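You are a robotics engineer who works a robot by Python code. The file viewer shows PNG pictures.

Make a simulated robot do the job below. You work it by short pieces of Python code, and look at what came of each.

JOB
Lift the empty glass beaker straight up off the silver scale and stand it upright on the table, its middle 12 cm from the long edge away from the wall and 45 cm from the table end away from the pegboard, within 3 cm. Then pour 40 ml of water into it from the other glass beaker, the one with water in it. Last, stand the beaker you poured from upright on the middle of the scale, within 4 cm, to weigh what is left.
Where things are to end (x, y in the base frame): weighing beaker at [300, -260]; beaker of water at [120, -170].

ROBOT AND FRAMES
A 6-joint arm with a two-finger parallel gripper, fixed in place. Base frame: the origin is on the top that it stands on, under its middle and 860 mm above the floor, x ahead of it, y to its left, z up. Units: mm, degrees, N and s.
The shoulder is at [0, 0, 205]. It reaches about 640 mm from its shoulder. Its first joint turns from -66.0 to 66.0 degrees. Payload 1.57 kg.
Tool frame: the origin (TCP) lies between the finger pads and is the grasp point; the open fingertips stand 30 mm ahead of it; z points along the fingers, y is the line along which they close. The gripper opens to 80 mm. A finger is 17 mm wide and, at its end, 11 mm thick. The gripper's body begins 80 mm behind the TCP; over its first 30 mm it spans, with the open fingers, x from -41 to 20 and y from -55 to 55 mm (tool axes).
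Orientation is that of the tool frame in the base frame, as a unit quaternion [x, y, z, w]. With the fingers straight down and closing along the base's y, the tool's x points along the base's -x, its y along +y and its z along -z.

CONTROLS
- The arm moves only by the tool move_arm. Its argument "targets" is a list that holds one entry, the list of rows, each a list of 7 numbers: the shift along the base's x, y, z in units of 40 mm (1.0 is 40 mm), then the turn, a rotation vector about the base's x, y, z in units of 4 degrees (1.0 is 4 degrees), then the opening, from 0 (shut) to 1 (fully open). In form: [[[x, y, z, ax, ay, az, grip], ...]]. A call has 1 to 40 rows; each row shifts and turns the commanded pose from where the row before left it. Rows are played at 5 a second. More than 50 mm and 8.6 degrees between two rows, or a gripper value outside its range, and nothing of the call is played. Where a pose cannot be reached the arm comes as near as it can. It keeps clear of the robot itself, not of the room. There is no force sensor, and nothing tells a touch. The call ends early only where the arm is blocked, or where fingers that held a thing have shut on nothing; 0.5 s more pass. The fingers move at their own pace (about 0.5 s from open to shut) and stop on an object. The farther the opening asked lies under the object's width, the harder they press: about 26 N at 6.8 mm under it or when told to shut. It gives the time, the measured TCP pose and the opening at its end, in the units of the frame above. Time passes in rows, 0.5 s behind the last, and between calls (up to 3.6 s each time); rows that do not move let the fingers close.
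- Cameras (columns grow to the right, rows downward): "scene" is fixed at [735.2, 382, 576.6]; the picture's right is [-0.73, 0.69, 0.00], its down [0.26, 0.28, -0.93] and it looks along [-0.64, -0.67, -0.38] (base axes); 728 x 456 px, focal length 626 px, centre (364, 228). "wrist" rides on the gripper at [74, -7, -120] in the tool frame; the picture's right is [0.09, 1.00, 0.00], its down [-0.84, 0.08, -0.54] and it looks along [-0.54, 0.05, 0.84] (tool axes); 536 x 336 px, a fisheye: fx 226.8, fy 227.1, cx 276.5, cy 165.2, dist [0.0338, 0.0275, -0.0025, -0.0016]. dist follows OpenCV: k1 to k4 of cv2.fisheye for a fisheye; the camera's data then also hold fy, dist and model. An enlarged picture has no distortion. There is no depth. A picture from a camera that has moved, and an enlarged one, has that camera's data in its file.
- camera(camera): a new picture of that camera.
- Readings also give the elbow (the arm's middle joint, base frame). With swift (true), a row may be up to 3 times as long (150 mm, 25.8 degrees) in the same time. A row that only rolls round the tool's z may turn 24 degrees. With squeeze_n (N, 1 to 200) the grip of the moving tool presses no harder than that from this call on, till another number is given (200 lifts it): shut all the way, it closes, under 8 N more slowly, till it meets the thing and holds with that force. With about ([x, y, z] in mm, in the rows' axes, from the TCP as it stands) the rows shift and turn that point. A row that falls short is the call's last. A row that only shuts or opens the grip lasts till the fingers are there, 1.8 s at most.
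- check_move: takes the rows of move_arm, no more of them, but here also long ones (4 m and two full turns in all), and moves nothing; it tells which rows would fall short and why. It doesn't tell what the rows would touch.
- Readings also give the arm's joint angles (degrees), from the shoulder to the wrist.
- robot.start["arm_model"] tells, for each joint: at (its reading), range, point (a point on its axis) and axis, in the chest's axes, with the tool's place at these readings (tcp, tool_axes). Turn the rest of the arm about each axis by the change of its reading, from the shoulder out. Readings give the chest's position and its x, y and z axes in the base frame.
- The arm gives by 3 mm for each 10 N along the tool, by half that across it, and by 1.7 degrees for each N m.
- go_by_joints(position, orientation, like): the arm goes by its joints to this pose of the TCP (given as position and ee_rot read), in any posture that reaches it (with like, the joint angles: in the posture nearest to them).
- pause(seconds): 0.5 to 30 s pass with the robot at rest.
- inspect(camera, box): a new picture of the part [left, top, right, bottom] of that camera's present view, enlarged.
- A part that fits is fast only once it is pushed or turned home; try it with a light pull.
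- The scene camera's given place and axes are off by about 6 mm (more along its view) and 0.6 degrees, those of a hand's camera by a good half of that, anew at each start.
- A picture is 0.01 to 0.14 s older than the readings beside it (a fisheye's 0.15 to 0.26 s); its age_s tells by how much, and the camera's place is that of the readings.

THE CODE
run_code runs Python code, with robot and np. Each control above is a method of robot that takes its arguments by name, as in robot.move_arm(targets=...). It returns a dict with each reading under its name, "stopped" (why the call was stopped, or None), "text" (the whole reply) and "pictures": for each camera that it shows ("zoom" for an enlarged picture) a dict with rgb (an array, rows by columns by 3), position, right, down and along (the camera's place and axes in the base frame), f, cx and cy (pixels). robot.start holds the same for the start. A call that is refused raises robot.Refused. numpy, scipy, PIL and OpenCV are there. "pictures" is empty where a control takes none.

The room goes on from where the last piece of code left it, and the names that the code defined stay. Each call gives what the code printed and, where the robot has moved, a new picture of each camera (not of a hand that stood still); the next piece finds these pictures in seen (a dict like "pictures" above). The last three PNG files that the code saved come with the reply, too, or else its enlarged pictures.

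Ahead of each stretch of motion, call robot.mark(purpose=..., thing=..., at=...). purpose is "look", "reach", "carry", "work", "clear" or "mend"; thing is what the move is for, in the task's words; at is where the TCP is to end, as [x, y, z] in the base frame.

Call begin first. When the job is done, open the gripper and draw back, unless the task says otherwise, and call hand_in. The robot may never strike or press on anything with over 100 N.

Request:
begin()

```text
The code runs in /workdir/runs/start0.
t: 0.0
position: [188.4, 31.3, 268.0]
ee_rot: [0.0, 1.0, 0.0, 0.0]
opening: 80.1
joint angles: [-21.5, -6.3, 0.0, 88.4, 0.0, 97.9, 21.5]
elbow: [0.1, 1.4, 432.5]
chest position: [0.7, 0.2, 205.8]
chest axes: [[1.0, 0.0, 0.0], [0.0, 1.0, 0.0], [0.0, 0.0, 1.0]]
at 0 s; pictures: scene, wrist
```

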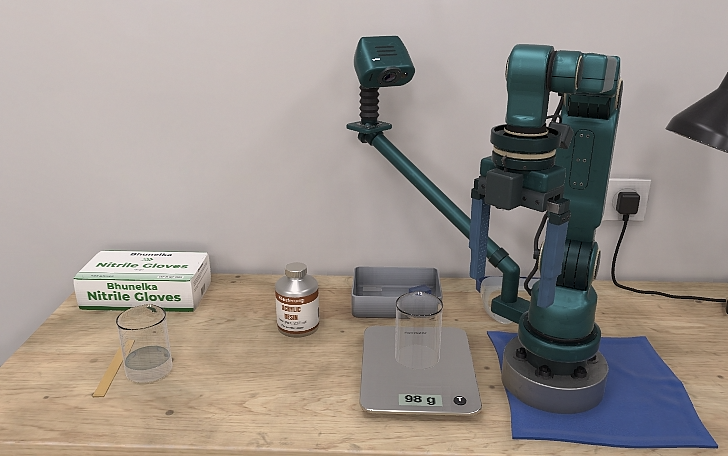

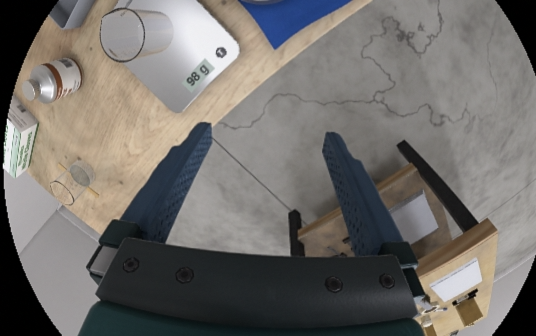

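```python
import json
print(robot.start.keys())
print(robot.start['arm_model'])
for k,p in robot.start['pictures'].items():
    print(k,{a:b for a,b in p.items() if a!='rgb'})
from PIL import Image
def zoom(cam,box,name):
    r=robot.inspect(camera=cam,box=box)
    p=r['pictures']['zoom']
    Image.fromarray(np.asarray(p['rgb']).astype(np.uint8)).save(name)
    return p
z1=zoom('scene',[340,275,500,425],'z1.png')
z2=zoom('scene',[85,290,205,400],'z2.png')
z3=zoom('scene',[440,20,660,330],'z3.png')
for p in (z1,z2,z3): print(p['rgb'].shape,{a:b for a,b in p.items() if a!='rgb'})
```

```text
dict_keys(['stopped', 'text', 't', 'position', 'ee_rot', 'opening', 'joint angles', 'elbow', 'chest position', 'chest axes', 'pictures', 'arm_model'])
{'at': [-21.51, -6.27, 0.0, 88.4, 0.0, 97.86, 21.5], 'range': [[-64.0, 64.0], [-84.0, 118.0], [0.0, 0.0], [2.0, 147.0], [-164.0, 164.0], [-115.0, 115.0], [-172.0, 172.0]], 'point': [[0.0, 0.0, -105.0], [0.0, 0.0, 0.0], [-6.9, -2.7, 67.6], [-1.3, -0.5, 228.0], [52.7, 20.8, 259.7], [188.6, 30.9, 277.7], [188.6, 30.9, 218.7]], 'axis': [[0.0, 0.0, -1.0], [-0.3666, 0.9304, 0.0], [0.0, 0.0, 0.0], [-0.3666, 0.9304, 0.0], [0.9216, 0.3632, 0.1368], [-0.3666, 0.9304, 0.0], [0.0001, 0.0, -1.0]], 'slides': [False, False, False, False, False, False, False], 'tcp': [188.6, 30.9, 63.7], 'tool_axes': [[-1.0, -0.0001, -0.0001], [-0.0001, 1.0, 0.0], [0.0001, 0.0, -1.0]]}
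scene {'position': array([735.2, 382. , 576.6]), 'right': array([-0.7267,  0.687 ,  0.    ]), 'down': array([ 0.2601,  0.2751, -0.9256]), 'along': array([-0.6358, -0.6726, -0.3786]), 'f': 626.4, 'cx': 364.0, 'cy': 228.0, 'age_s': 0.109}
wrist {'position': array([114.2,  25.1, 388.7]), 'right': array([-9.140e-02,  9.958e-01, -1.000e-04]), 'down': array([0.8363, 0.0768, 0.5429]), 'along': array([ 0.5406,  0.0495, -0.8398]), 'f': 226.8, 'cx': 276.5, 'cy': 165.2, 'fy': 227.1, 'dist': array([ 0.0338,  0.0275, -0.0025, -0.0016]), 'model': 'fisheye', 'age_s': 0.175}
(456, 728, 3) {'position': array([735.2, 382. , 576.6]), 'right': array([-0.7267,  0.687 ,  0.    ]), 'down': array([ 0.2601,  0.2751, -0.9256]), 'along': array([-0.6358, -0.6726, -0.3786]), 'f': 1904.3, 'cx': 193.8, 'cy': -142.9, 'age_s': 0.109}
(456, 728, 3) {'position': array([735.2, 382. , 576.6]), 'right': array([-0.7267,  0.687 ,  0.    ]), 'down': array([ 0.2601,  0.2751, -0.9256]), 'along': array([-0.6358, -0.6726, -0.3786]), 'f': 2596.8, 'cx': 1271.9, 'cy': -257.0, 'age_s': 0.109}
(456, 728, 3) {'position': array([735.2, 382. , 576.6]), 'right': array([-0.7267,  0.687 ,  0.    ]), 'down': array([ 0.2601,  0.2751, -0.9256]), 'along': array([-0.6358, -0.6726, -0.3786]), 'f': 921.5, 'cx': 192.6, 'cy': 306.0, 'age_s': 0.109}
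at 0 s; pictures: z1.png, z2.png, z3.png
```

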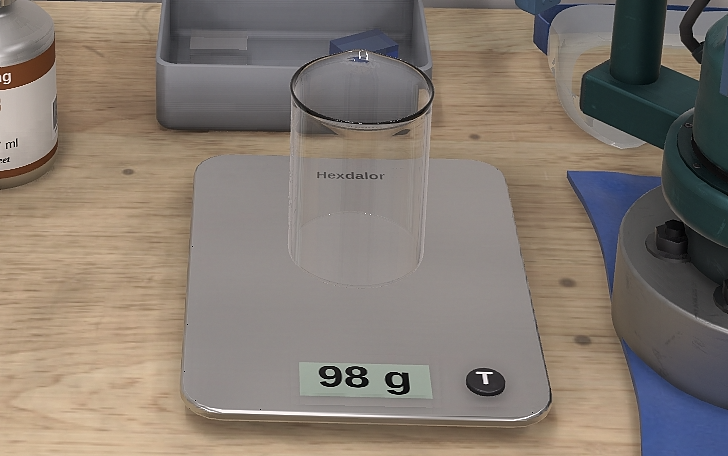

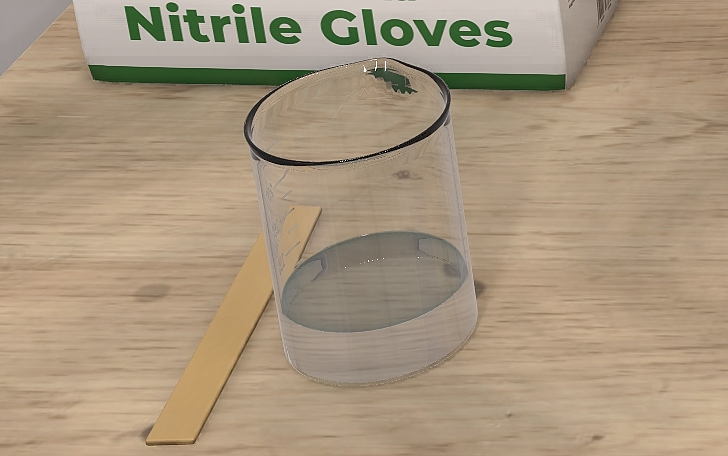

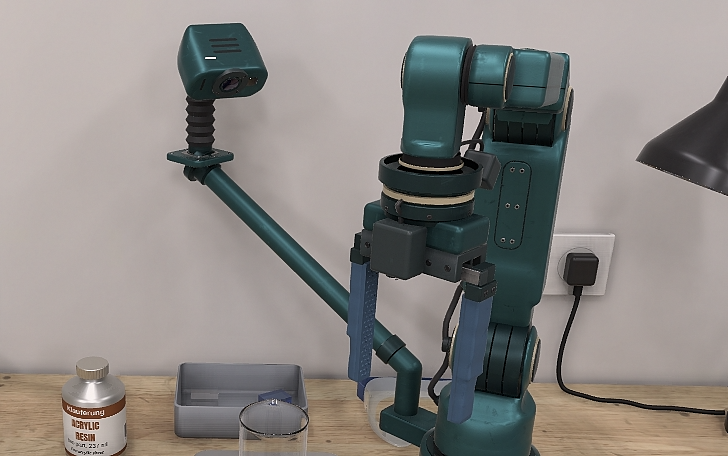

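```python
import cv2
from scipy.spatial.transform import Rotation as Rot
def ray(p,u,v):
    if p.get('model')=='fisheye':
        K=np.array([[p['f'],0,p['cx']],[0,p['fy'],p['cy']],[0,0,1]])
        x,y=cv2.fisheye.undistortPoints(np.array([[[u,v]]],float),K,np.array(p['dist'],float)).ravel()
    else:
        x=(u-p['cx'])/p['f'];y=(v-p['cy'])/p['f']
    d=x*p['right']+y*p['down']+p['along']
    return d/np.linalg.norm(d)
def hit(p,u,v,z=0):
    d=ray(p,u,v);return p['position']+d*(z-p['position'][2])/d[2]
def proj(p,P):
    P=np.atleast_2d(P)-p['position']
    c=np.stack([P@p['right'],P@p['down'],P@p['along']],1)
    if p.get('model')=='fisheye':
        r=np.hypot(c[:,0],c[:,1]);th=np.arctan2(r,c[:,2]);k=p['dist']
        td=th*(1+k[0]*th**2+k[1]*th**4+k[2]*th**6+k[3]*th**8)
        return np.stack([p['cx']+p['f']*td*c[:,0]/r,p['cy']+p['fy']*td*c[:,1]/r],1)
    return np.stack([p['cx']+p['f']*c[:,0]/c[:,2],p['cy']+p['f']*c[:,1]/c[:,2]],1)
S0=robot.start['pictures']['scene'];W0=robot.start['pictures']['wrist']
za=zoom('scene',[360,288,480,378],'za.png')
zb=zoom('scene',[85,302,205,388],'zb.png')
zw=zoom('wrist',[80,0,260,120],'zw.png')
for p in (za,zb,zw): print(p['rgb'].shape,{a:b for a,b in p.items() if a!='rgb'})
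print('water bottom',hit(z2,377,340,0), hit(z2,283,352),hit(z2,477,325),hit(z2,362,386))
for z in (0,15,20,25): print(z,[hit(z1,u,v,z).round() for u,v in [(356,250),(195,153),(507,159),(553,420),(180,414)]])
print(hit(S0,100,453),hit(S0,0,452),hit(S0,240,275),hit(S0,700,283),hit(S0,0,368),hit(S0,70,297))
```

```text
(456, 728, 3) {'position': array([735.2, 382. , 576.6]), 'right': array([-0.7267,  0.687 ,  0.    ]), 'down': array([ 0.2601,  0.2751, -0.9256]), 'along': array([-0.6358, -0.6726, -0.3786]), 'f': 3173.9, 'cx': 80.3, 'cy': -304.0, 'age_s': 0.109}
(456, 728, 3) {'position': array([735.2, 382. , 576.6]), 'right': array([-0.7267,  0.687 ,  0.    ]), 'down': array([ 0.2601,  0.2751, -0.9256]), 'along': array([-0.6358, -0.6726, -0.3786]), 'f': 3321.5, 'cx': 1525.2, 'cy': -392.4, 'age_s': 0.109}
(536, 536, 3) {'position': array([114.2,  25.1, 388.7]), 'right': array([-9.140e-02,  9.958e-01, -1.000e-04]), 'down': array([0.8363, 0.0768, 0.5429]), 'along': array([ 0.5406,  0.0495, -0.8398]), 'f': 414.1, 'cx': 566.5, 'cy': 547.5, 'age_s': 0.175}
water bottom [ 417.77358258 -442.94085611    0.        ] [ 446.67952351 -459.85885587    0.        ] [ 385.86613486 -426.00118363    0.        ] [ 434.6899576  -419.82828773    0.        ]
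0 [array([  83., -182.,    0.]), array([  78., -313.,    0.]), array([ -49., -184.,    0.]), array([120., -26.,   0.]), array([ 243., -148.,    0.])]
15 [array([ 100., -168.,   15.]), array([  95., -295.,   15.]), array([ -28., -170.,   15.]), array([136., -16.,  15.]), array([ 256., -134.,   15.])]
20 [array([ 106., -163.,   20.]), array([ 100., -289.,   20.]), array([ -21., -165.,   20.]), array([141., -12.,  20.]), array([ 260., -130.,   20.])]
25 [array([ 111., -158.,   25.]), array([ 106., -283.,   25.]), array([ -15., -160.,   25.]), array([147.,  -8.,  25.]), array([ 264., -125.,   25.])]
[ 543.74805304 -318.06137405    0.        ] [ 637.28084972 -408.99496173    0.        ] [ 127.22562201 -632.02798793    0.        ] [-522.09503796   31.00322817    0.        ] [ 582.1707078 -613.0214491    0.       ] [ 415.95027821 -775.5478673     0.        ]
at 0 s; pictures: za.png, zb.png, zw.png
```

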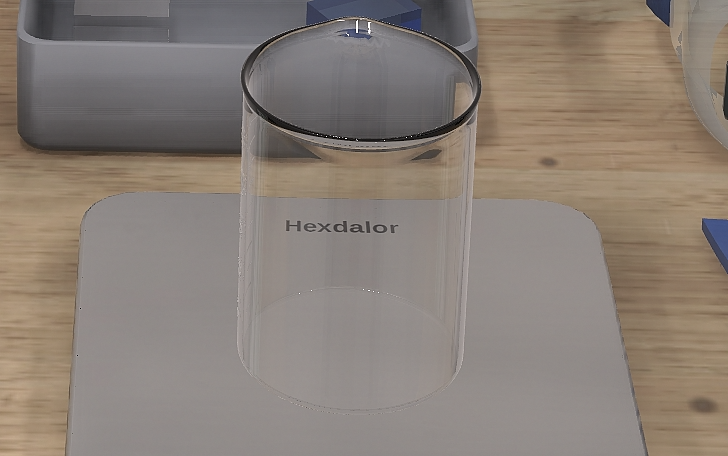

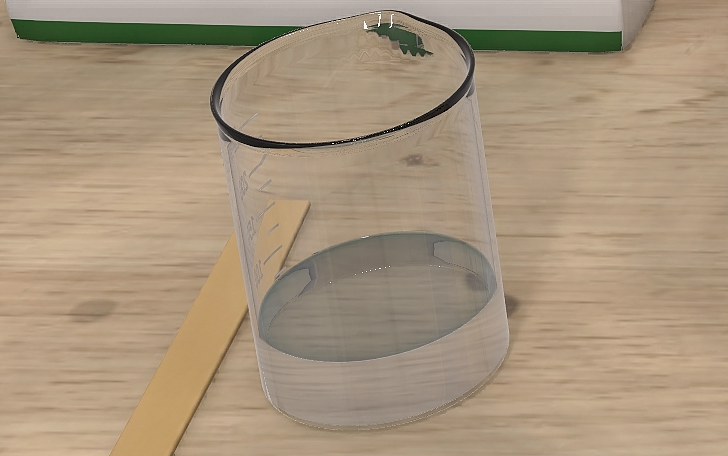

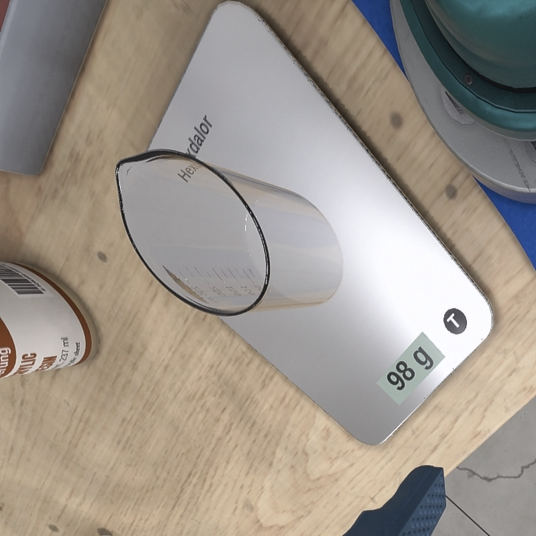

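```python
zw2=zoom('wrist',[35,145,115,220],'zw2.png')
zw3=zoom('wrist',[90,0,185,75],'zw3.png')
zc=zoom('scene',[108,300,178,388],'zc.png')
def tri(obs):
    A=np.zeros((3,3));b=np.zeros(3)
    for p,u,v in obs:
        d=ray(p,u,v);M=np.eye(3)-np.outer(d,d);A+=M;b+=M@p['position']
    X=np.linalg.solve(A,b)
    return X.round(1),[round(float(np.linalg.norm(np.cross(X-p['position'],ray(p,u,v)))),1) for p,u,v in obs]
print('T',tri([(z1,485,380),(zw,455,321)]))
print('disp',tri([(z1,300,362),(zw,376,383)]),tri([(z1,429,366),(zw,424,332)]),tri([(z1,433,399),(zw,446,353)]),tri([(z1,299,395),(zw,396,405)]))
print('spout',tri([(za,362,18),(zw,117,165)]))
```

```text
T (array([146.4, -53.4,  24.2]), [5.5, 5.5])
disp (array([ 198.1, -120.6,   25.2]), [5.4, 5.4]) (array([156.4, -78. ,  24. ]), [5.4, 5.4]) (array([170.6, -63.1,  21. ]), [4.9, 4.9]) (array([ 214.6, -106.3,   23.9]), [6.1, 6.1])
spout (array([  87.1, -184.8,  124.6]), [5.6, 5.6])
at 0 s; pictures: zw2.png, zw3.png, zc.png
```

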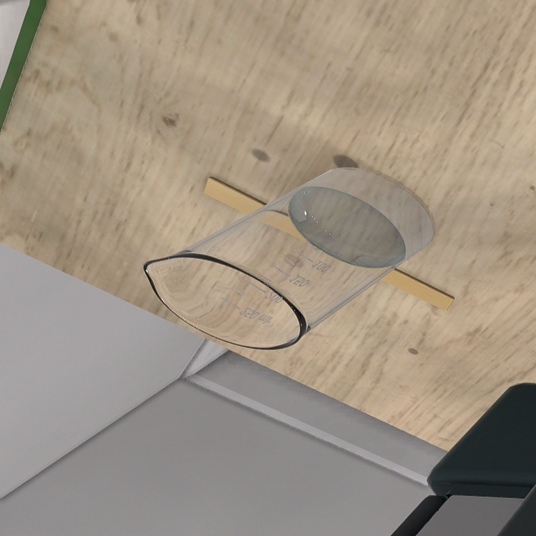

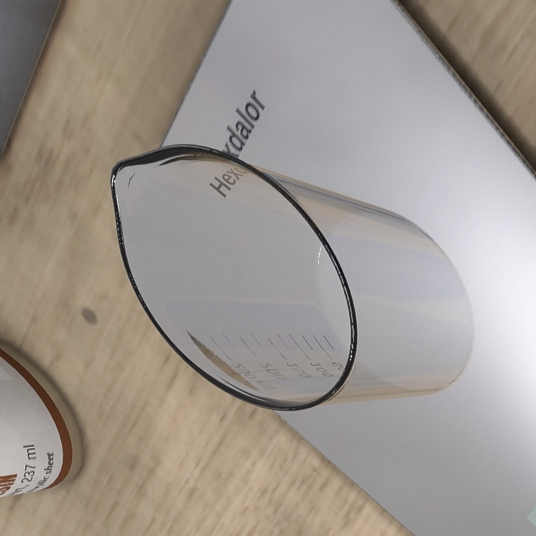

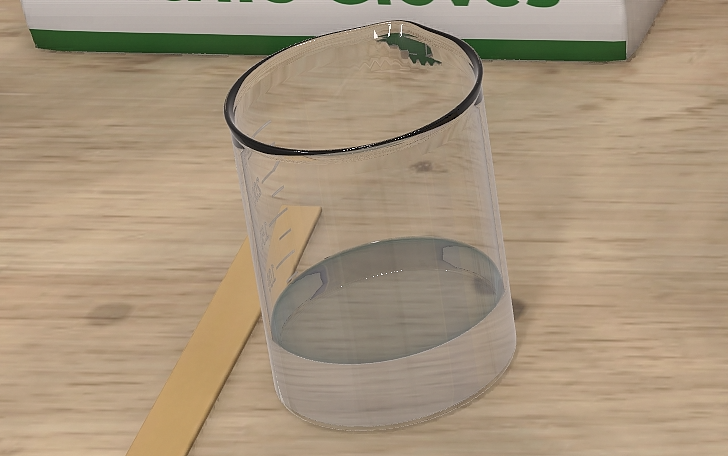

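```python
from PIL import ImageDraw
def draw(p,name,pts=(),lines=(),scale=1):
    im=Image.fromarray(np.asarray(p['rgb']).astype(np.uint8))
    if scale!=1: im=im.resize((im.width*scale,im.height*scale),Image.LANCZOS)
    d=ImageDraw.Draw(im)
    for u,v in pts:
        u=(u+.5)*scale-.5;v=(v+.5)*scale-.5
        d.ellipse([u-1.5,v-1.5,u+1.5,v+1.5],fill=(255,0,0))
    for L in lines: d.line([tuple((np.array(q)+.5)*scale-.5) for q in L],fill=(0,255,0))
    im.save(name)
P0=np.array(robot.start['position']);R0=Rot.from_quat(robot.start['ee_rot']).as_matrix()
tips=np.array([[sx*8.5,sy*yy,30] for sy in(-1,1) for yy in (40,51) for sx in (-1,1)])
zf=zoom('scene',[455,230,575,315],'zf.png')
draw(zf,'zf.png',proj(zf,P0+tips@R0.T))
zg=zoom('wrist',[180,90,360,200],'zg.png')
draw(zg,'zg.png',proj(zg,P0+tips@R0.T))
zh=zoom('scene',[480,320,630,425],'zh.png')
def circ(c,r,z,n=60):
    t=np.linspace(0,2*np.pi,n);return np.stack([c[0]+r*np.cos(t),c[1]+r*np.sin(t),0*t+z],1)
draw(zh,'zh.png',proj(zh,circ((0,0),75,0)))
```

```text
at 0 s; pictures: zf.png, zg.png, zh.png
```

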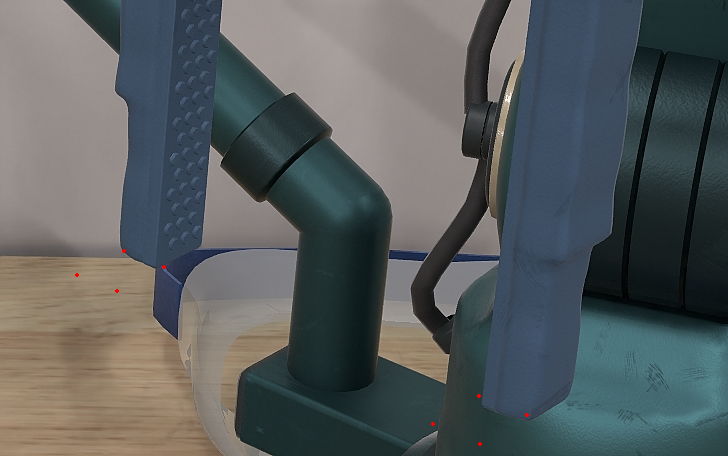

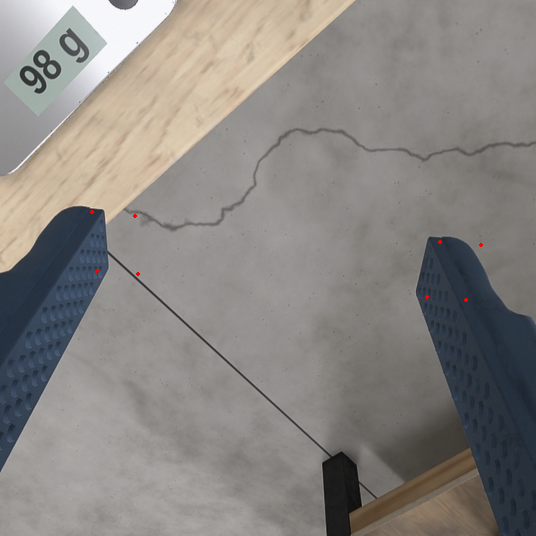

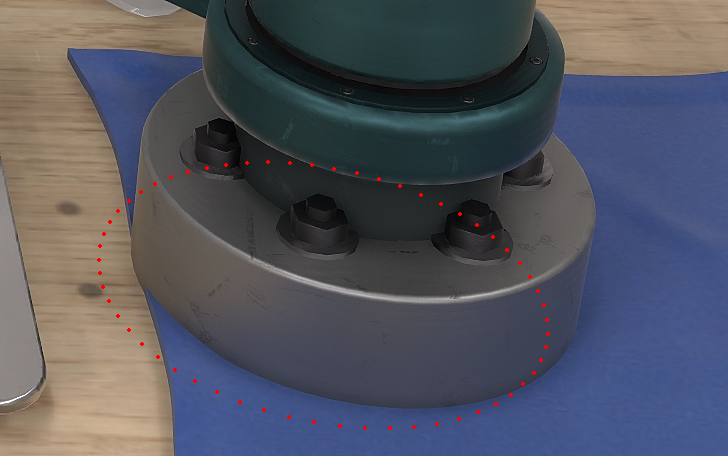

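```python
def zoomq(cam,box):
    return robot.inspect(camera=cam,box=box)['pictures']['zoom']
tilesS=[zoomq('scene',[x,y,x+200,y+125]) for x in (0,150,300,450) for y in (240,331)]
tilesW=[zoomq('wrist',[x,y,x+130,y+130]) for x,y in [(10,0),(100,0),(190,0),(10,80),(100,70),(15,130)]]
def ortho(tiles,x0,x1,y0,y1,z,res=1.0,corr=None):
    xs=np.arange(x0,x1,res);ys=np.arange(y1,y0,-res)
    X,Y=np.meshgrid(xs,ys);P=np.stack([X.ravel(),Y.ravel(),0*X.ravel()+z],1)
    out=np.zeros(X.shape+(3,));W=np.zeros(X.shape)
    for p in tiles:
        q=corr(p) if corr else p
        uv=proj(q,P).reshape(X.shape+(2,)).astype(np.float32)
        h,w=p['rgb'].shape[:2]
        wt=np.clip(np.minimum(np.minimum(uv[...,0],w-1-uv[...,0]),np.minimum(uv[...,1],h-1-uv[...,1])),0,None)**2
        wt*=(((P-q['position'])@q['along'])>0).reshape(X.shape)
        out+=cv2.remap(np.asarray(p['rgb']).astype(np.float32),uv[...,0],uv[...,1],cv2.INTER_LINEAR)*wt[...,None];W+=wt
    return (out/np.maximum(W,1e-9)[...,None]).astype(np.uint8)
oS=ortho(tilesS,-100,660,-680,80,0);oW=ortho(tilesW,-100,660,-680,80,0)
Image.fromarray(oS).save('oS.png');Image.fromarray(oW).save('oW.png')
```

```text
at 0 s; pictures: oS.png, oW.png
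```

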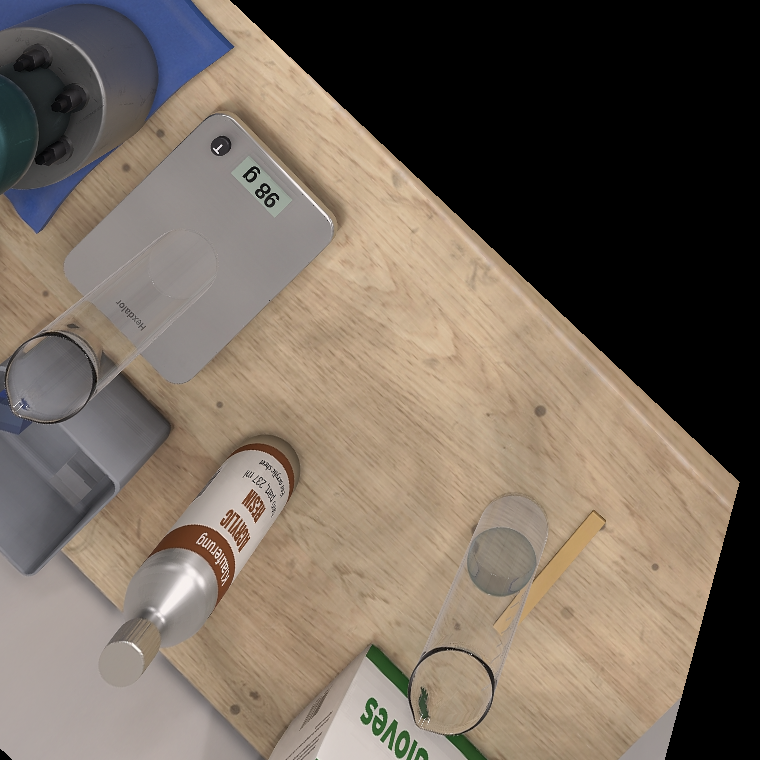

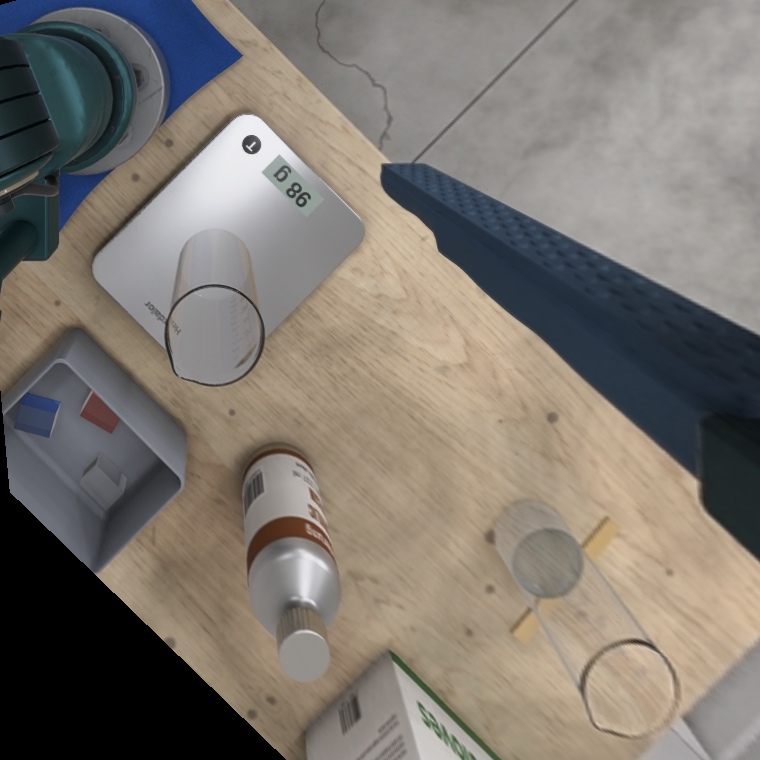

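```python
from scipy.optimize import least_squares
def blob(o,u,v,r=8):
    g=cv2.GaussianBlur(o.astype(np.float32).mean(2),(0,0),2.0)
    s=g[v-r:v+r+1,u-r:u+r+1];w=np.clip(np.median(s)*0.5+s.min()*0.5-s,0,None)
    yy,xx=np.mgrid[-r:r+1,-r:r+1];return u+(w*xx).sum()/w.sum(),v+(w*yy).sum()/w.sum()
pairs=[((160,133),(169,143)),((125,167),(135,177)),((219,404),(232,412)),((540,411),(552,417)),((235,709),(252,714)),((655,566),(669,572)),((45,293),(57,302))]
feat=[]  # (z or None,[(cam,pic,u,v)])
for a,b in pairs:
    a=blob(oS,*a,r=6);b=blob(oW,*b,r=6)
    A=[-100+a[0],80-a[1],0];B=[-100+b[0],80-b[1],0]
    print(np.round(A,1),np.round(np.subtract(B,A),1))
    feat.append((0,[('s',S0,*proj(S0,A)[0]),('w',W0,*proj(W0,B)[0])]))
def toS(p,u,v): return ('s',S0,*proj(S0,p['position']+ray(p,u,v)*500)[0])
def toW(p,u,v,W=None):
    W=W or W0
    return ('w',W,*proj(W,W['position']+ray(p,u,v)*500)[0])
for a,b in [((485,380),(455,321)),((300,362),(376,383)),((429,366),(424,332)),((433,399),(446,353))]:
    feat.append((None,[toS(z1,*a),toW(zw,*b)]))
W0['P']=P0;W0['R']=R0
fing=[(toW(zg,104,209),P0,R0,(1,-1),80.1),(toW(zg,108,268),P0,R0,(-1,-1),80.1),(toW(zg,429,237),P0,R0,(1,1),80.1),(toW(zg,416,294),P0,R0,(-1,1),80.1),
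      (toS(zf,163,266),P0,R0,(-1,-1),80.1),(toS(zf,201,246),P0,R0,(1,-1),80.1),(toS(zf,482,403),P0,R0,(-1,1),80.1)]
basepts=[toS(zh,*q) for q in [(133,262),(146,290),(200,345),(300,392),(400,407),(480,402),(550,373),(576,335)]]
def corrcam(p,c,x):
    d=x[0:6] if c=='s' else x[6:12]
    A=np.stack([p['right'],p['down'],p['along']],1)
    A2=A@Rot.from_rotvec(np.radians(d[3:])).as_matrix()
    q=dict(p);q['position']=p['position']+A@d[:3];q['right'],q['down'],q['along']=A2.T
    return q
def BA(verbose=True):
    X0=[tri([(p,u,v) for c,p,u,v in o])[0] for z,o in feat]
    def res(x):
        r=list(x[:12]/np.array([4,4,7,.4,.4,.4,2.5,2.5,4,.25,.25,.25]))
        hg,tl,hw,br=x[12:16]
        r+=[hg/1.0,tl/1.5,hw/1.0,(br-75)/5]
        for i,(z,o) in enumerate(feat):
            X=x[16+3*i:19+3*i]
            if z is not None:r.append((X[2]-z)/.2)
            for c,p,u,v in o:r+=list((proj(corrcam(p,c,x),X)[0]-(u,v))/.4)
        for (c,p,u,v),P,R,(sx,sy),op in fing:
            X=P+R@np.array([sx*(8.5+hw),sy*(op/2+hg),30+tl]);r+=list((proj(corrcam(p,c,x),X)[0]-(u,v))/.7)
        for c,p,u,v in basepts:
            X=hit(corrcam(p,c,x),u,v,1.5);r.append((np.hypot(*X[:2])-br)/1.5)
        return np.array(r)
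    s=least_squares(res,np.r_[np.zeros(15),75,np.ravel(X0)])
    if verbose:print(s.x[:16].round(2),s.cost);print(s.x[16:].reshape(-1,3).round(1));print(s.fun.round(1))
    return s.x
CAL=BA()
cs=lambda p:corrcam(p,'s',CAL);cw=lambda p:corrcam(p,'w',CAL)
```

```text
[ 59.7 -52.8   0. ] [ 8.6 -9.8  0. ]
[ 25.8 -87.4   0. ] [ 9.4 -9.8  0. ]
[ 119.3 -324.3    0. ] [12.4 -7.8  0. ]
[ 438.8 -330.8    0. ] [12.4 -6.5  0. ]
[ 134.8 -628.9    0. ] [ 11.3 -11.    0. ]
[ 554.7 -486.2    0. ] [14.2 -5.4  0. ]
[ -54.9 -213.2    0. ] [11.9 -9.3  0. ]
[-3.970e+00  3.780e+00 -9.000e-02 -1.100e-01 -4.200e-01 -1.800e-01
  5.250e+00  5.400e-01  6.280e+00 -7.000e-02 -1.000e-02 -9.000e-02
  7.300e-01 -3.000e-01 -3.300e-01  7.403e+01] 12.902269118493017
[[ 7.300e+01 -5.590e+01 -0.000e+00]
 [ 4.020e+01 -9.010e+01 -0.000e+00]
 [ 1.356e+02 -3.230e+02  0.000e+00]
 [ 4.517e+02 -3.278e+02  0.000e+00]
 [ 1.516e+02 -6.265e+02 -1.000e-01]
 [ 5.679e+02 -4.807e+02  0.000e+00]
 [-3.720e+01 -2.144e+02  0.000e+00]
 [ 1.528e+02 -5.340e+01  1.870e+01]
 [ 2.049e+02 -1.214e+02  1.810e+01]
 [ 1.629e+02 -7.840e+01  1.780e+01]
 [ 1.772e+02 -6.320e+01  1.530e+01]]
[-1.   0.9 -0.  -0.3 -1.1 -0.4  2.1  0.2  1.6 -0.3 -0.  -0.4  0.7 -0.2
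 -0.3 -0.2 -0.2 -0.3 -0.8  0.6  0.2 -0.  -0.3 -0.4  0.4 -0.   0.1  0.1
  0.6 -0.5 -0.2  0.   0.   0.2 -0.2 -0.1 -0.3  0.6 -1.4  0.6  1.   0.1
 -0.1  0.4 -0.4 -0.5  0.1 -0.4  0.8 -0.1 -0.5  0.2  0.1 -0.3  0.1 -0.3
 -0.2  0.4 -0.2  0.2  0.1 -0.3  0.1  0.8  0.4 -1.   0.4  0.4  0.1  0.5
 -0.1  0.   0.2 -0.  -0.5 -1.4  0.2  0.6 -0.6  0.1 -0.2  0.3 -0.  -0.
 -0.1 -0.8 -0.2  0.5  0.3]
at 0 s; pictures: none, as the robot has not moved
```

```python
np.set_printoptions(suppress=True,precision=2,linewidth=160)
def fitcirc(obs,x0,z=None):
    def res(x):
        zz=x[3] if z is None else z
        return [np.hypot(*(hit(p,u,v,zz)[:2]-x[:2]))-x[2] for p,pts in obs for u,v in pts]
    s=least_squares(res,x0 if z is None else x0[:3]);return s.x,np.std(s.fun).round(2)
rimE=[(cs(za),[(243,78),(255,108),(300,132),(360,139),(420,133),(465,113),(479,88),(465,57),(430,36),(290,32),(258,51)]),
      (cw(zw3),[(122,245),(150,312),(200,372),(280,409),(330,395),(353,335),(340,272),(300,207),(250,163),(200,146)])]
rimW=[(cs(zc),[(226,110),(240,138),(300,153),(370,146),(440,122),(475,93),(482,68),(465,40),(290,45),(245,75)]),
      (cw(zw2),[(160,299),(200,331),(265,349),(300,338),(303,318),(280,290),(240,266),(190,254)])]
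print('empty rim',fitcirc(rimE,[120,-165,35,115]))
print('water rim',fitcirc(rimW,[425,-445,35,95]))
botW=[(cs(zc),[(278,392),(300,419),(360,431),(420,420),(480,393),(510,362),(516,340)])]
print('water base',fitcirc(botW,[425,-445,35,0],0))
print('water base w',fitcirc([(cw(zw2),[(335,168),(370,172),(410,191),(432,215),(434,235)])],[425,-445,35,0],0))
surf=[(cs(zc),[(272,330),(290,353),(345,364),(420,353),(480,323),(503,282),(480,248),(425,237),(350,250),(290,288)]),(cw(zw2),[(289,205),(318,186),(360,198),(400,235),(405,255),(380,268),(335,257),(300,230)])]
print('surf',fitcirc(surf,[425,-445,33,30]))
for z in (15,17,19,21):print('empty base',z,fitcirc([(cs(za),[(238,350),(255,382),(300,404),(350,410),(410,403),(450,383),(463,358)])],[120,-165,35,0],z))
print('spoutE',tri([(cs(za),362,18),(cw(zw3),114,170)]))
print('spoutW',tri([(cs(zc),402,21),(cw(zw2),145,265)]))
print('scale',[hit(cw(zw),u,v,17).round() for u,v in [(226,-12),(505,320),(375,455),(125,205)]])
oS=ortho(tilesS,-100,660,-680,80,0,corr=cs);oW=ortho(tilesW,-100,660,-680,80,17,corr=cw)
Image.fromarray(oS).save('oS.png');Image.fromarray(oW).save('oW.png')
```

```text
empty rim (array([ 118.05, -165.51,   34.92,  112.26]), np.float64(0.64))
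water rim (array([ 427.94, -441.27,   36.08,   95.07]), np.float64(1.02))
water base (array([ 427.53, -444.12,   34.28]), np.float64(0.38))
water base w (array([ 430.85, -442.76,   34.63]), np.float64(0.61))
surf (array([ 428.26, -440.09,   32.69,   23.81]), np.float64(0.62))
empty base 15 (array([ 112.76, -171.21,   35.16]), np.float64(0.58))
empty base 17 (array([ 115.01, -169.23,   35.03]), np.float64(0.57))
empty base 19 (array([ 117.25, -167.25,   34.9 ]), np.float64(0.57))
empty base 21 (array([ 119.5 , -165.28,   34.78]), np.float64(0.57))
spoutE (array([  91.4, -190.2,  114.1]), [0.6, 0.6])
spoutW (array([ 401.6, -467. ,   96.2]), [0.2, 0.2])
scale [array([  -2., -173.,   17.]), array([149., -15.,  17.]), array([ 270., -133.,   17.]), array([ 103., -276.,   17.])]
at 0 s; pictures: oS.png, oW.png
```

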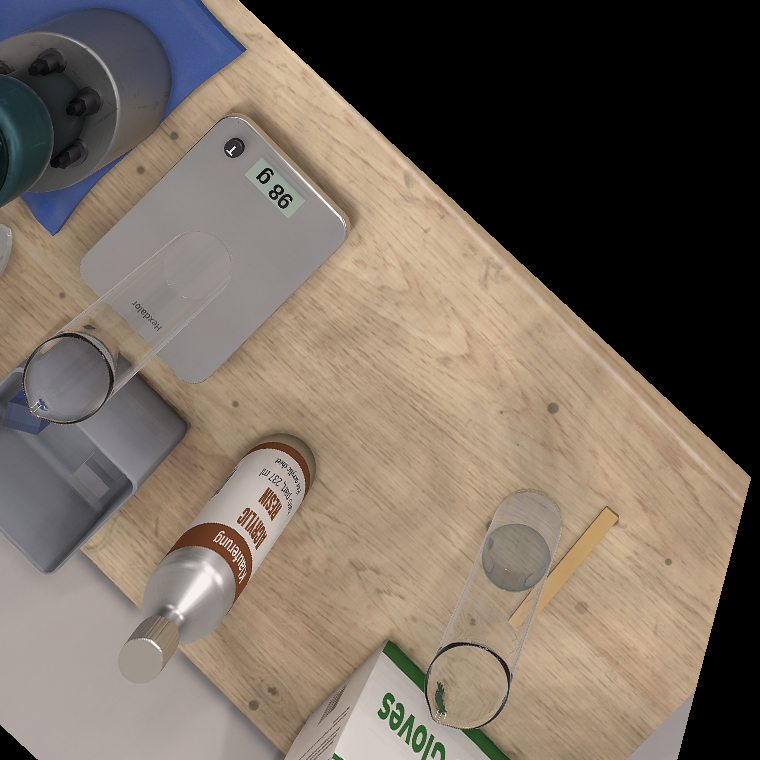

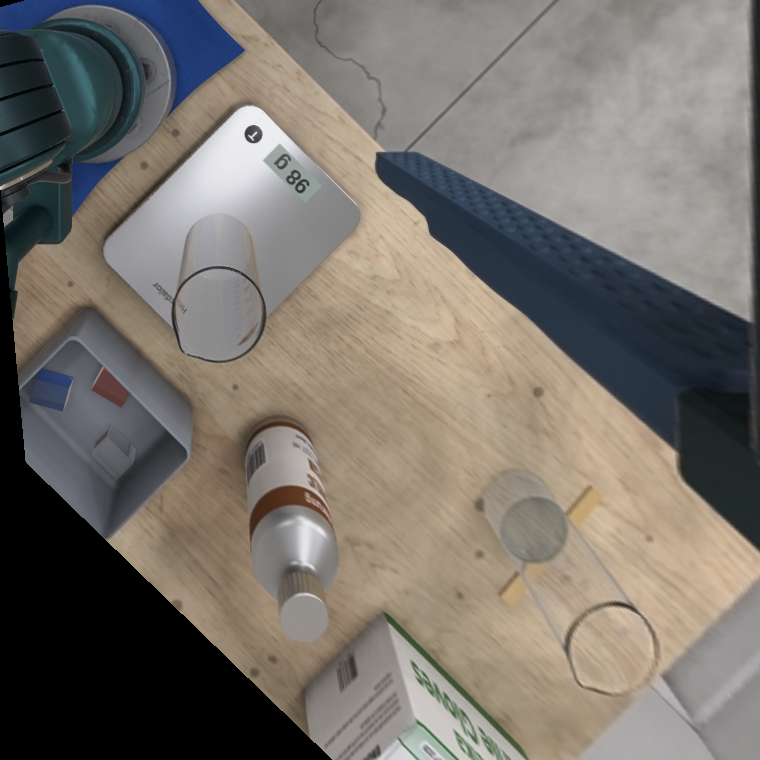

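```python
AM=robot.start['arm_model'];CH=np.array([0,0,205.])
IDX=[0,1,3,4,5,6]
QAT=np.array(AM['at'])[IDX];RNG=np.array(AM['range'])[IDX];PT=np.array(AM['point'])[IDX];AX=np.array(AM['axis'])[IDX];AX/=np.linalg.norm(AX,axis=1)[:,None]
def fk(q,allp=False):
    R=np.eye(3);t=np.zeros(3);pts=[]
    for i in range(6):
        pts.append(R@PT[i]+t+CH)
        Ri=Rot.from_rotvec(AX[i]*np.radians(q[i]-QAT[i])).as_matrix()
        t=t+R@(PT[i]-Ri@PT[i]);R=R@Ri
    P=R@np.array(AM['tcp'])+t+CH;RR=R@np.array(AM['tool_axes']).T
    return (P,RR,np.array(pts)) if allp else (P,RR)
def ik(P,R,q0):
    def res(q):
        p,r=fk(q);return np.r_[p-P,np.degrees(Rot.from_matrix(r@R.T).as_rotvec())*3]
    s=least_squares(res,np.clip(q0,RNG[:,0]+.01,RNG[:,1]-.01),bounds=(RNG[:,0],RNG[:,1]),max_nfev=60)
    return s.x,np.linalg.norm(s.fun)
def ikall(P,R):
    out=[]
    for q5 in (-120,0,120):
        for q6 in (-60,60):
            for q7 in (-120,0,120):
                q,e=ik(P,R,np.array([30,40,70,q5,q6,q7.]))
                if e<.3 and not any(np.abs(q-o).max()<2 for o in out):out.append(q)
    return out
def toolR(az,pitch,roll=0):
    # z points to azimuth az, pitch below horizontal; roll 0: camera below / toward the base
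    a,p=np.radians([az,pitch])
    z=np.array([np.cos(a)*np.cos(p),np.sin(a)*np.cos(p),-np.sin(p)]);y=np.array([-np.sin(a),np.cos(a),0]);x=np.cross(y,z)
    return np.stack([x,y,z],1)@Rot.from_euler('z',roll,degrees=True).as_matrix()
print(fk(QAT,True))
for e in (2,10,13,15,20,30,147):print(e,np.linalg.norm(fk([0,0,e,0,0,0],True)[2][4]-CH))
Bw=np.array([428,-442.])
for z in (50,60,70):
  for pitch in (0,5,10,15,20,25,30,35):
    R=toolR(-46,pitch);W=np.r_[Bw,z]-214*R[:,2]
    print(z,pitch,np.linalg.norm(W-CH).round(1),end=' | ')
  print()
```

```text
Traceback (most recent call last):
  File "code8", line 23
    q,e=ik(P,R,np.array([30,40,70,q5,q6,q7.]))
                                           ^
SyntaxError: invalid syntax
at 0 s; pictures: none, as the robot has not moved
```

```python
AM=robot.start['arm_model'];CH=np.array([0,0,205.])
IDX=[0,1,3,4,5,6]
QAT=np.array(AM['at'])[IDX];RNG=np.array(AM['range'])[IDX];PT=np.array(AM['point'])[IDX];AX=np.array(AM['axis'])[IDX];AX/=np.linalg.norm(AX,axis=1)[:,None]
def rod(a,t):
    K=np.array([[0,-a[2],a[1]],[a[2],0,-a[0]],[-a[1],a[0],0]]);return np.eye(3)+np.sin(t)*K+(1-np.cos(t))*K@K
def fk(q,allp=False):
    R=np.eye(3);t=np.zeros(3);pts=[]
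    for i in range(6):
        pts.append(R@PT[i]+t+CH)
        Ri=rod(AX[i],np.radians(q[i]-QAT[i]))
        t=t+R@(PT[i]-Ri@PT[i]);R=R@Ri
    P=R@np.array(AM['tcp'])+t+CH;RR=R@np.array(AM['tool_axes']).T
    return (P,RR,np.array(pts)) if allp else (P,RR)
def ik(P,R,q0):
    def res(q):
        p,r=fk(q);return np.r_[p-P,np.degrees(Rot.from_matrix(r@R.T).as_rotvec())*3]
    s=least_squares(res,np.clip(q0,RNG[:,0]+.01,RNG[:,1]-.01),bounds=(RNG[:,0],RNG[:,1]),max_nfev=40)
    return s.x,np.linalg.norm(s.fun)
def ikall(P,R):
    out=[]
    for q5 in (-100,0,100):
        for q6 in (-60,60):
            for q7 in (-100,100):
                q,e=ik(P,R,np.array([30.,40,70,q5,q6,q7]))
                if e<.3 and not any(np.abs(q-o).max()<2 for o in out):out.append(q)
    return out
def toolR(az,pitch,roll=0):
    # z points to azimuth az, pitch below horizontal; roll 0: camera below / toward the base
    a,p=np.radians([az,pitch])
    z=np.array([np.cos(a)*np.cos(p),np.sin(a)*np.cos(p),-np.sin(p)]);y=np.array([-np.sin(a),np.cos(a),0]);x=np.cross(y,z)
    return np.stack([x,y,z],1)@Rot.from_euler('z',roll,degrees=True).as_matrix()
print(fk(QAT,True))
for e in (2,10,13,15,20,30,147):print(e,np.linalg.norm(fk([0,0,e,0,0,0],True)[2][4]-CH))
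Bw=np.array([428,-442.])
for z in (50,60,70):
  for pitch in (0,5,10,15,20,25,30,35):
    R=toolR(-46,pitch);W=np.r_[Bw,z]-214*R[:,2]
    print(z,pitch,np.linalg.norm(W-CH).round(1),end=' | ')
  print()
```

```text
(array([188.6,  30.9, 268.7]), array([[-1., -0.,  0.],
       [-0.,  1.,  0.],
       [-0.,  0., -1.]]), array([[  0. ,   0. , 100. ],
       [  0. ,   0. , 205. ],
       [ -1.3,  -0.5, 433. ],
       [ 52.7,  20.8, 464.7],
       [188.6,  30.9, 482.7],
       [188.6,  30.9, 423.7]]))
2 422.7018852522885
10 424.4437069341294
13 424.5720553042501
15 424.4984238477642
20 423.7574005367673
30 419.8956176403056
147 172.2562016339601
50 0 430.2 | 50 5 424.6 | 50 10 421.3 | 50 15 420.5 | 50 20 422.2 | 50 25 426.2 | 50 30 432.6 | 50 35 441.1 | 
60 0 426.7 | 60 5 421.5 | 60 10 418.6 | 60 15 418.3 | 60 20 420.3 | 60 25 424.8 | 60 30 431.6 | 60 35 440.5 | 
70 0 423.4 | 70 5 418.6 | 70 10 416.2 | 70 15 416.2 | 70 20 418.8 | 70 25 423.7 | 70 30 430.8 | 70 35 440.1 |
at 0 s; pictures: none, as the robot has not moved
```

```python
from scipy.spatial.transform import Slerp
from scipy.interpolate import BSpline
CMD={'P':P0.copy(),'R':R0.copy(),'g':1.0}
def rows_from(poses,start=None):
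    s=start or CMD;P,R=s['P'],s['R'];rows=[]
    for p,r,g in poses:
        rows.append([*map(float,(p-P)/40),*map(float,np.degrees(Rot.from_matrix(r@R.T).as_rotvec())/4),float(g)]);P,R=p,r
    return rows
def ease(n):
    t=np.arange(1,n+1)/n;return (1-np.cos(np.pi*t))/2
def path(ctrl,R1,n,g=None,start=None):
    s=start or CMD;g=s['g'] if g is None else g
    C=np.array([s['P']]+[np.array(c,float) for c in ctrl]);k=min(2,len(C)-1)
    sp=BSpline(np.r_[[0]*k,np.linspace(0,1,len(C)-k+1),[1]*k],C,k)
    u=np.linspace(0,1,400);L=np.r_[0,np.cumsum(np.linalg.norm(np.diff(sp(u),axis=0),axis=1))]
    sl=Slerp([0,1],Rot.from_matrix([s['R'],R1]))
    return [(sp(np.interp(e*L[-1],L,u)),sl(min(e,1)).as_matrix(),g) for e in ease(n)]
LAST={}
def play(poses,**kw):
    global LAST
    r=robot.move_arm(targets=[rows_from(poses)],**kw)
    CMD['P'],CMD['R'],CMD['g']=poses[-1];LAST=r
    Rm=Rot.from_quat(r['ee_rot']).as_matrix()
    print('t',r['t'],'stopped',r['stopped'],'pos',r['position'],'err',np.array(r['position'])-CMD['P'],'rot err',np.degrees(Rot.from_matrix(Rm@CMD['R'].T).as_rotvec()),'open',r['opening'],'q',r['joint angles'])
    return r
Be=np.array([118.,-166.])
ps=path([[Be[0]+8,Be[1]+22,240],[*Be,172]],R0,11)
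print(robot.check_move(targets=[rows_from(ps)])['text'])
for P in ([*Be,172],[*Be,95],[300,-260,77],[300,-260,125]):print(ik(np.array(P,float),R0,[30,20,80,0,60,0]))
robot.mark(purpose='reach',thing='empty glass beaker',at=[118,-166,95])
r=play(ps)
print(r.keys(),r['pictures'].keys())
```

```text
every row is in reach
(array([ 43.15,  -3.23, 114.05,   0.  ,  69.17, -43.15]), np.float64(1.863177551372802e-11))
(array([ 43.15,   5.69, 129.05,   0.  ,  45.26, -43.15]), np.float64(1.263507094798683e-13))
(array([ 35.07,  56.14,  46.93,   0.  ,  76.93, -35.07]), np.float64(1.1981635830317573e-13))
(array([ 35.07,  56.73,  31.56,   0.  ,  91.71, -35.07]), np.float64(1.4371657863090164e-12))
t 2.8 stopped None pos [117.8, -166.3, 171.8] err [-0.2 -0.3 -0.2] rot err [0. 0. 0.] open 80.1 q [43.3, -3.1, 0.0, 113.7, 0.0, 69.4, -43.3]
dict_keys(['stopped', 'text', 't', 'position', 'ee_rot', 'opening', 'joint angles', 'elbow', "joints allow a turn about the tool's z of", 'chest position', 'chest axes', 'pictures']) dict_keys([])
at 3 s; pictures: scene, wrist
```

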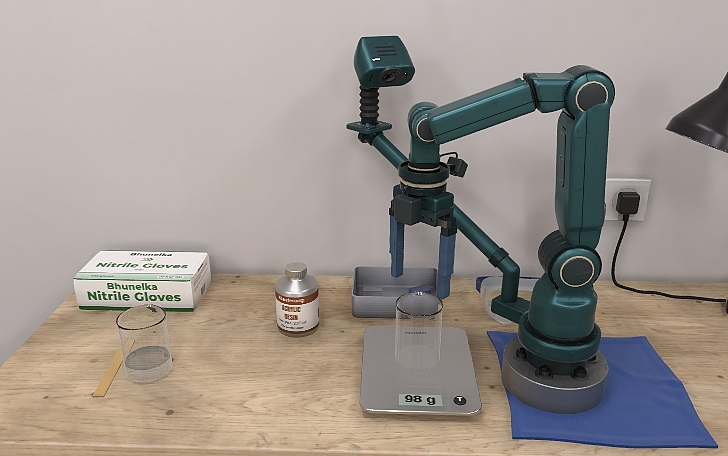

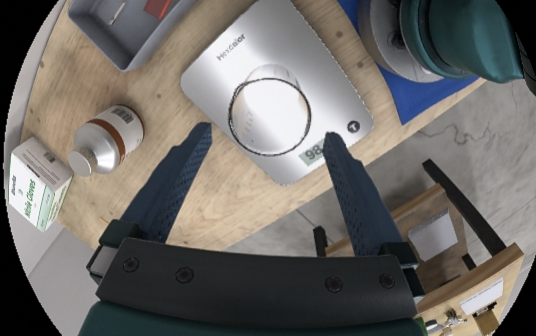

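```python
W1=seen['wrist'];P1=np.array(LAST['position']);R1=Rot.from_quat(LAST['ee_rot']).as_matrix()
w1a=zoomq('wrist',[195,45,345,175])
draw(w1a,'a.png',np.r_[proj(cw(w1a),circ(Be,35,113,40)),proj(cw(w1a),P1+tips@R1.T)])
s1a=zoomq('scene',[365,245,485,330]);draw(s1a,'b.png',np.r_[proj(cs(s1a),P1+tips@R1.T),proj(cs(s1a),circ(Be,35,113,40))])
s1b=zoomq('scene',[365,135,505,240]);draw(s1b,'c.png',proj(cs(s1b),P1+np.array([[74,-7,-120],[94,-7,-120],[74,-7,-140],[74,-7,-160],[94,-7,-140]])@R1.T))
tilesW1=[zoomq('wrist',[x,y,x+130,y+130]) for x,y in [(10,0),(100,0),(190,0),(290,0),(10,90),(100,90),(200,90),(290,70),(30,150)]]
```

```text
at 3 s; pictures: a.png, b.png, c.png
```

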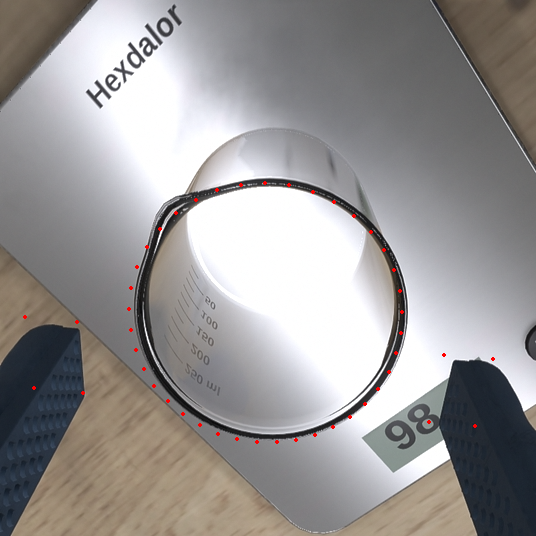

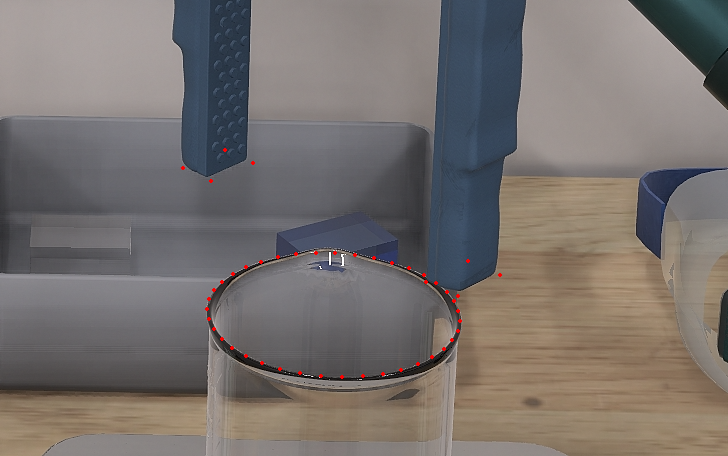

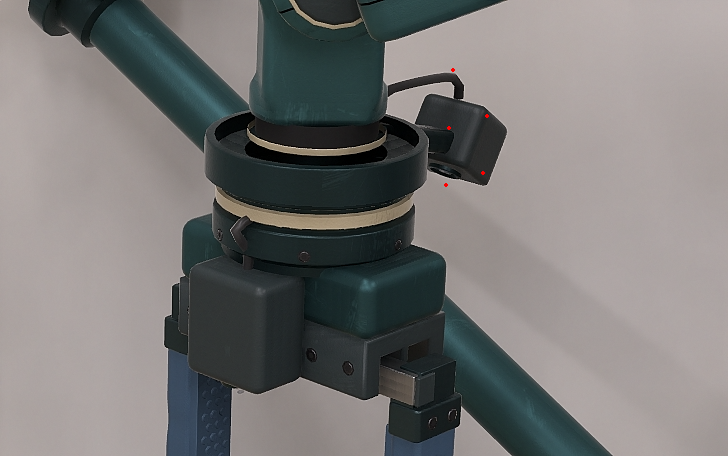

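```python
ps=path([[118,-165.5,93]],R0,7)
ps+=[(ps[-1][0],R0,0.0)]
r=play(ps,squeeze_n=14)
s=zoomq('scene',[355,270,495,420]);draw(s,'a.png')
```

```text
t 5.6 stopped None pos [119.4, -166.7, 94.4] err [ 1.4 -1.2  1.4] rot err [0. 0. 0.] open 68.1 q [42.9, 6.0, 0.0, 129.2, 0.0, 44.8, -42.9]
at 6 s; pictures: scene, wrist, a.png
```

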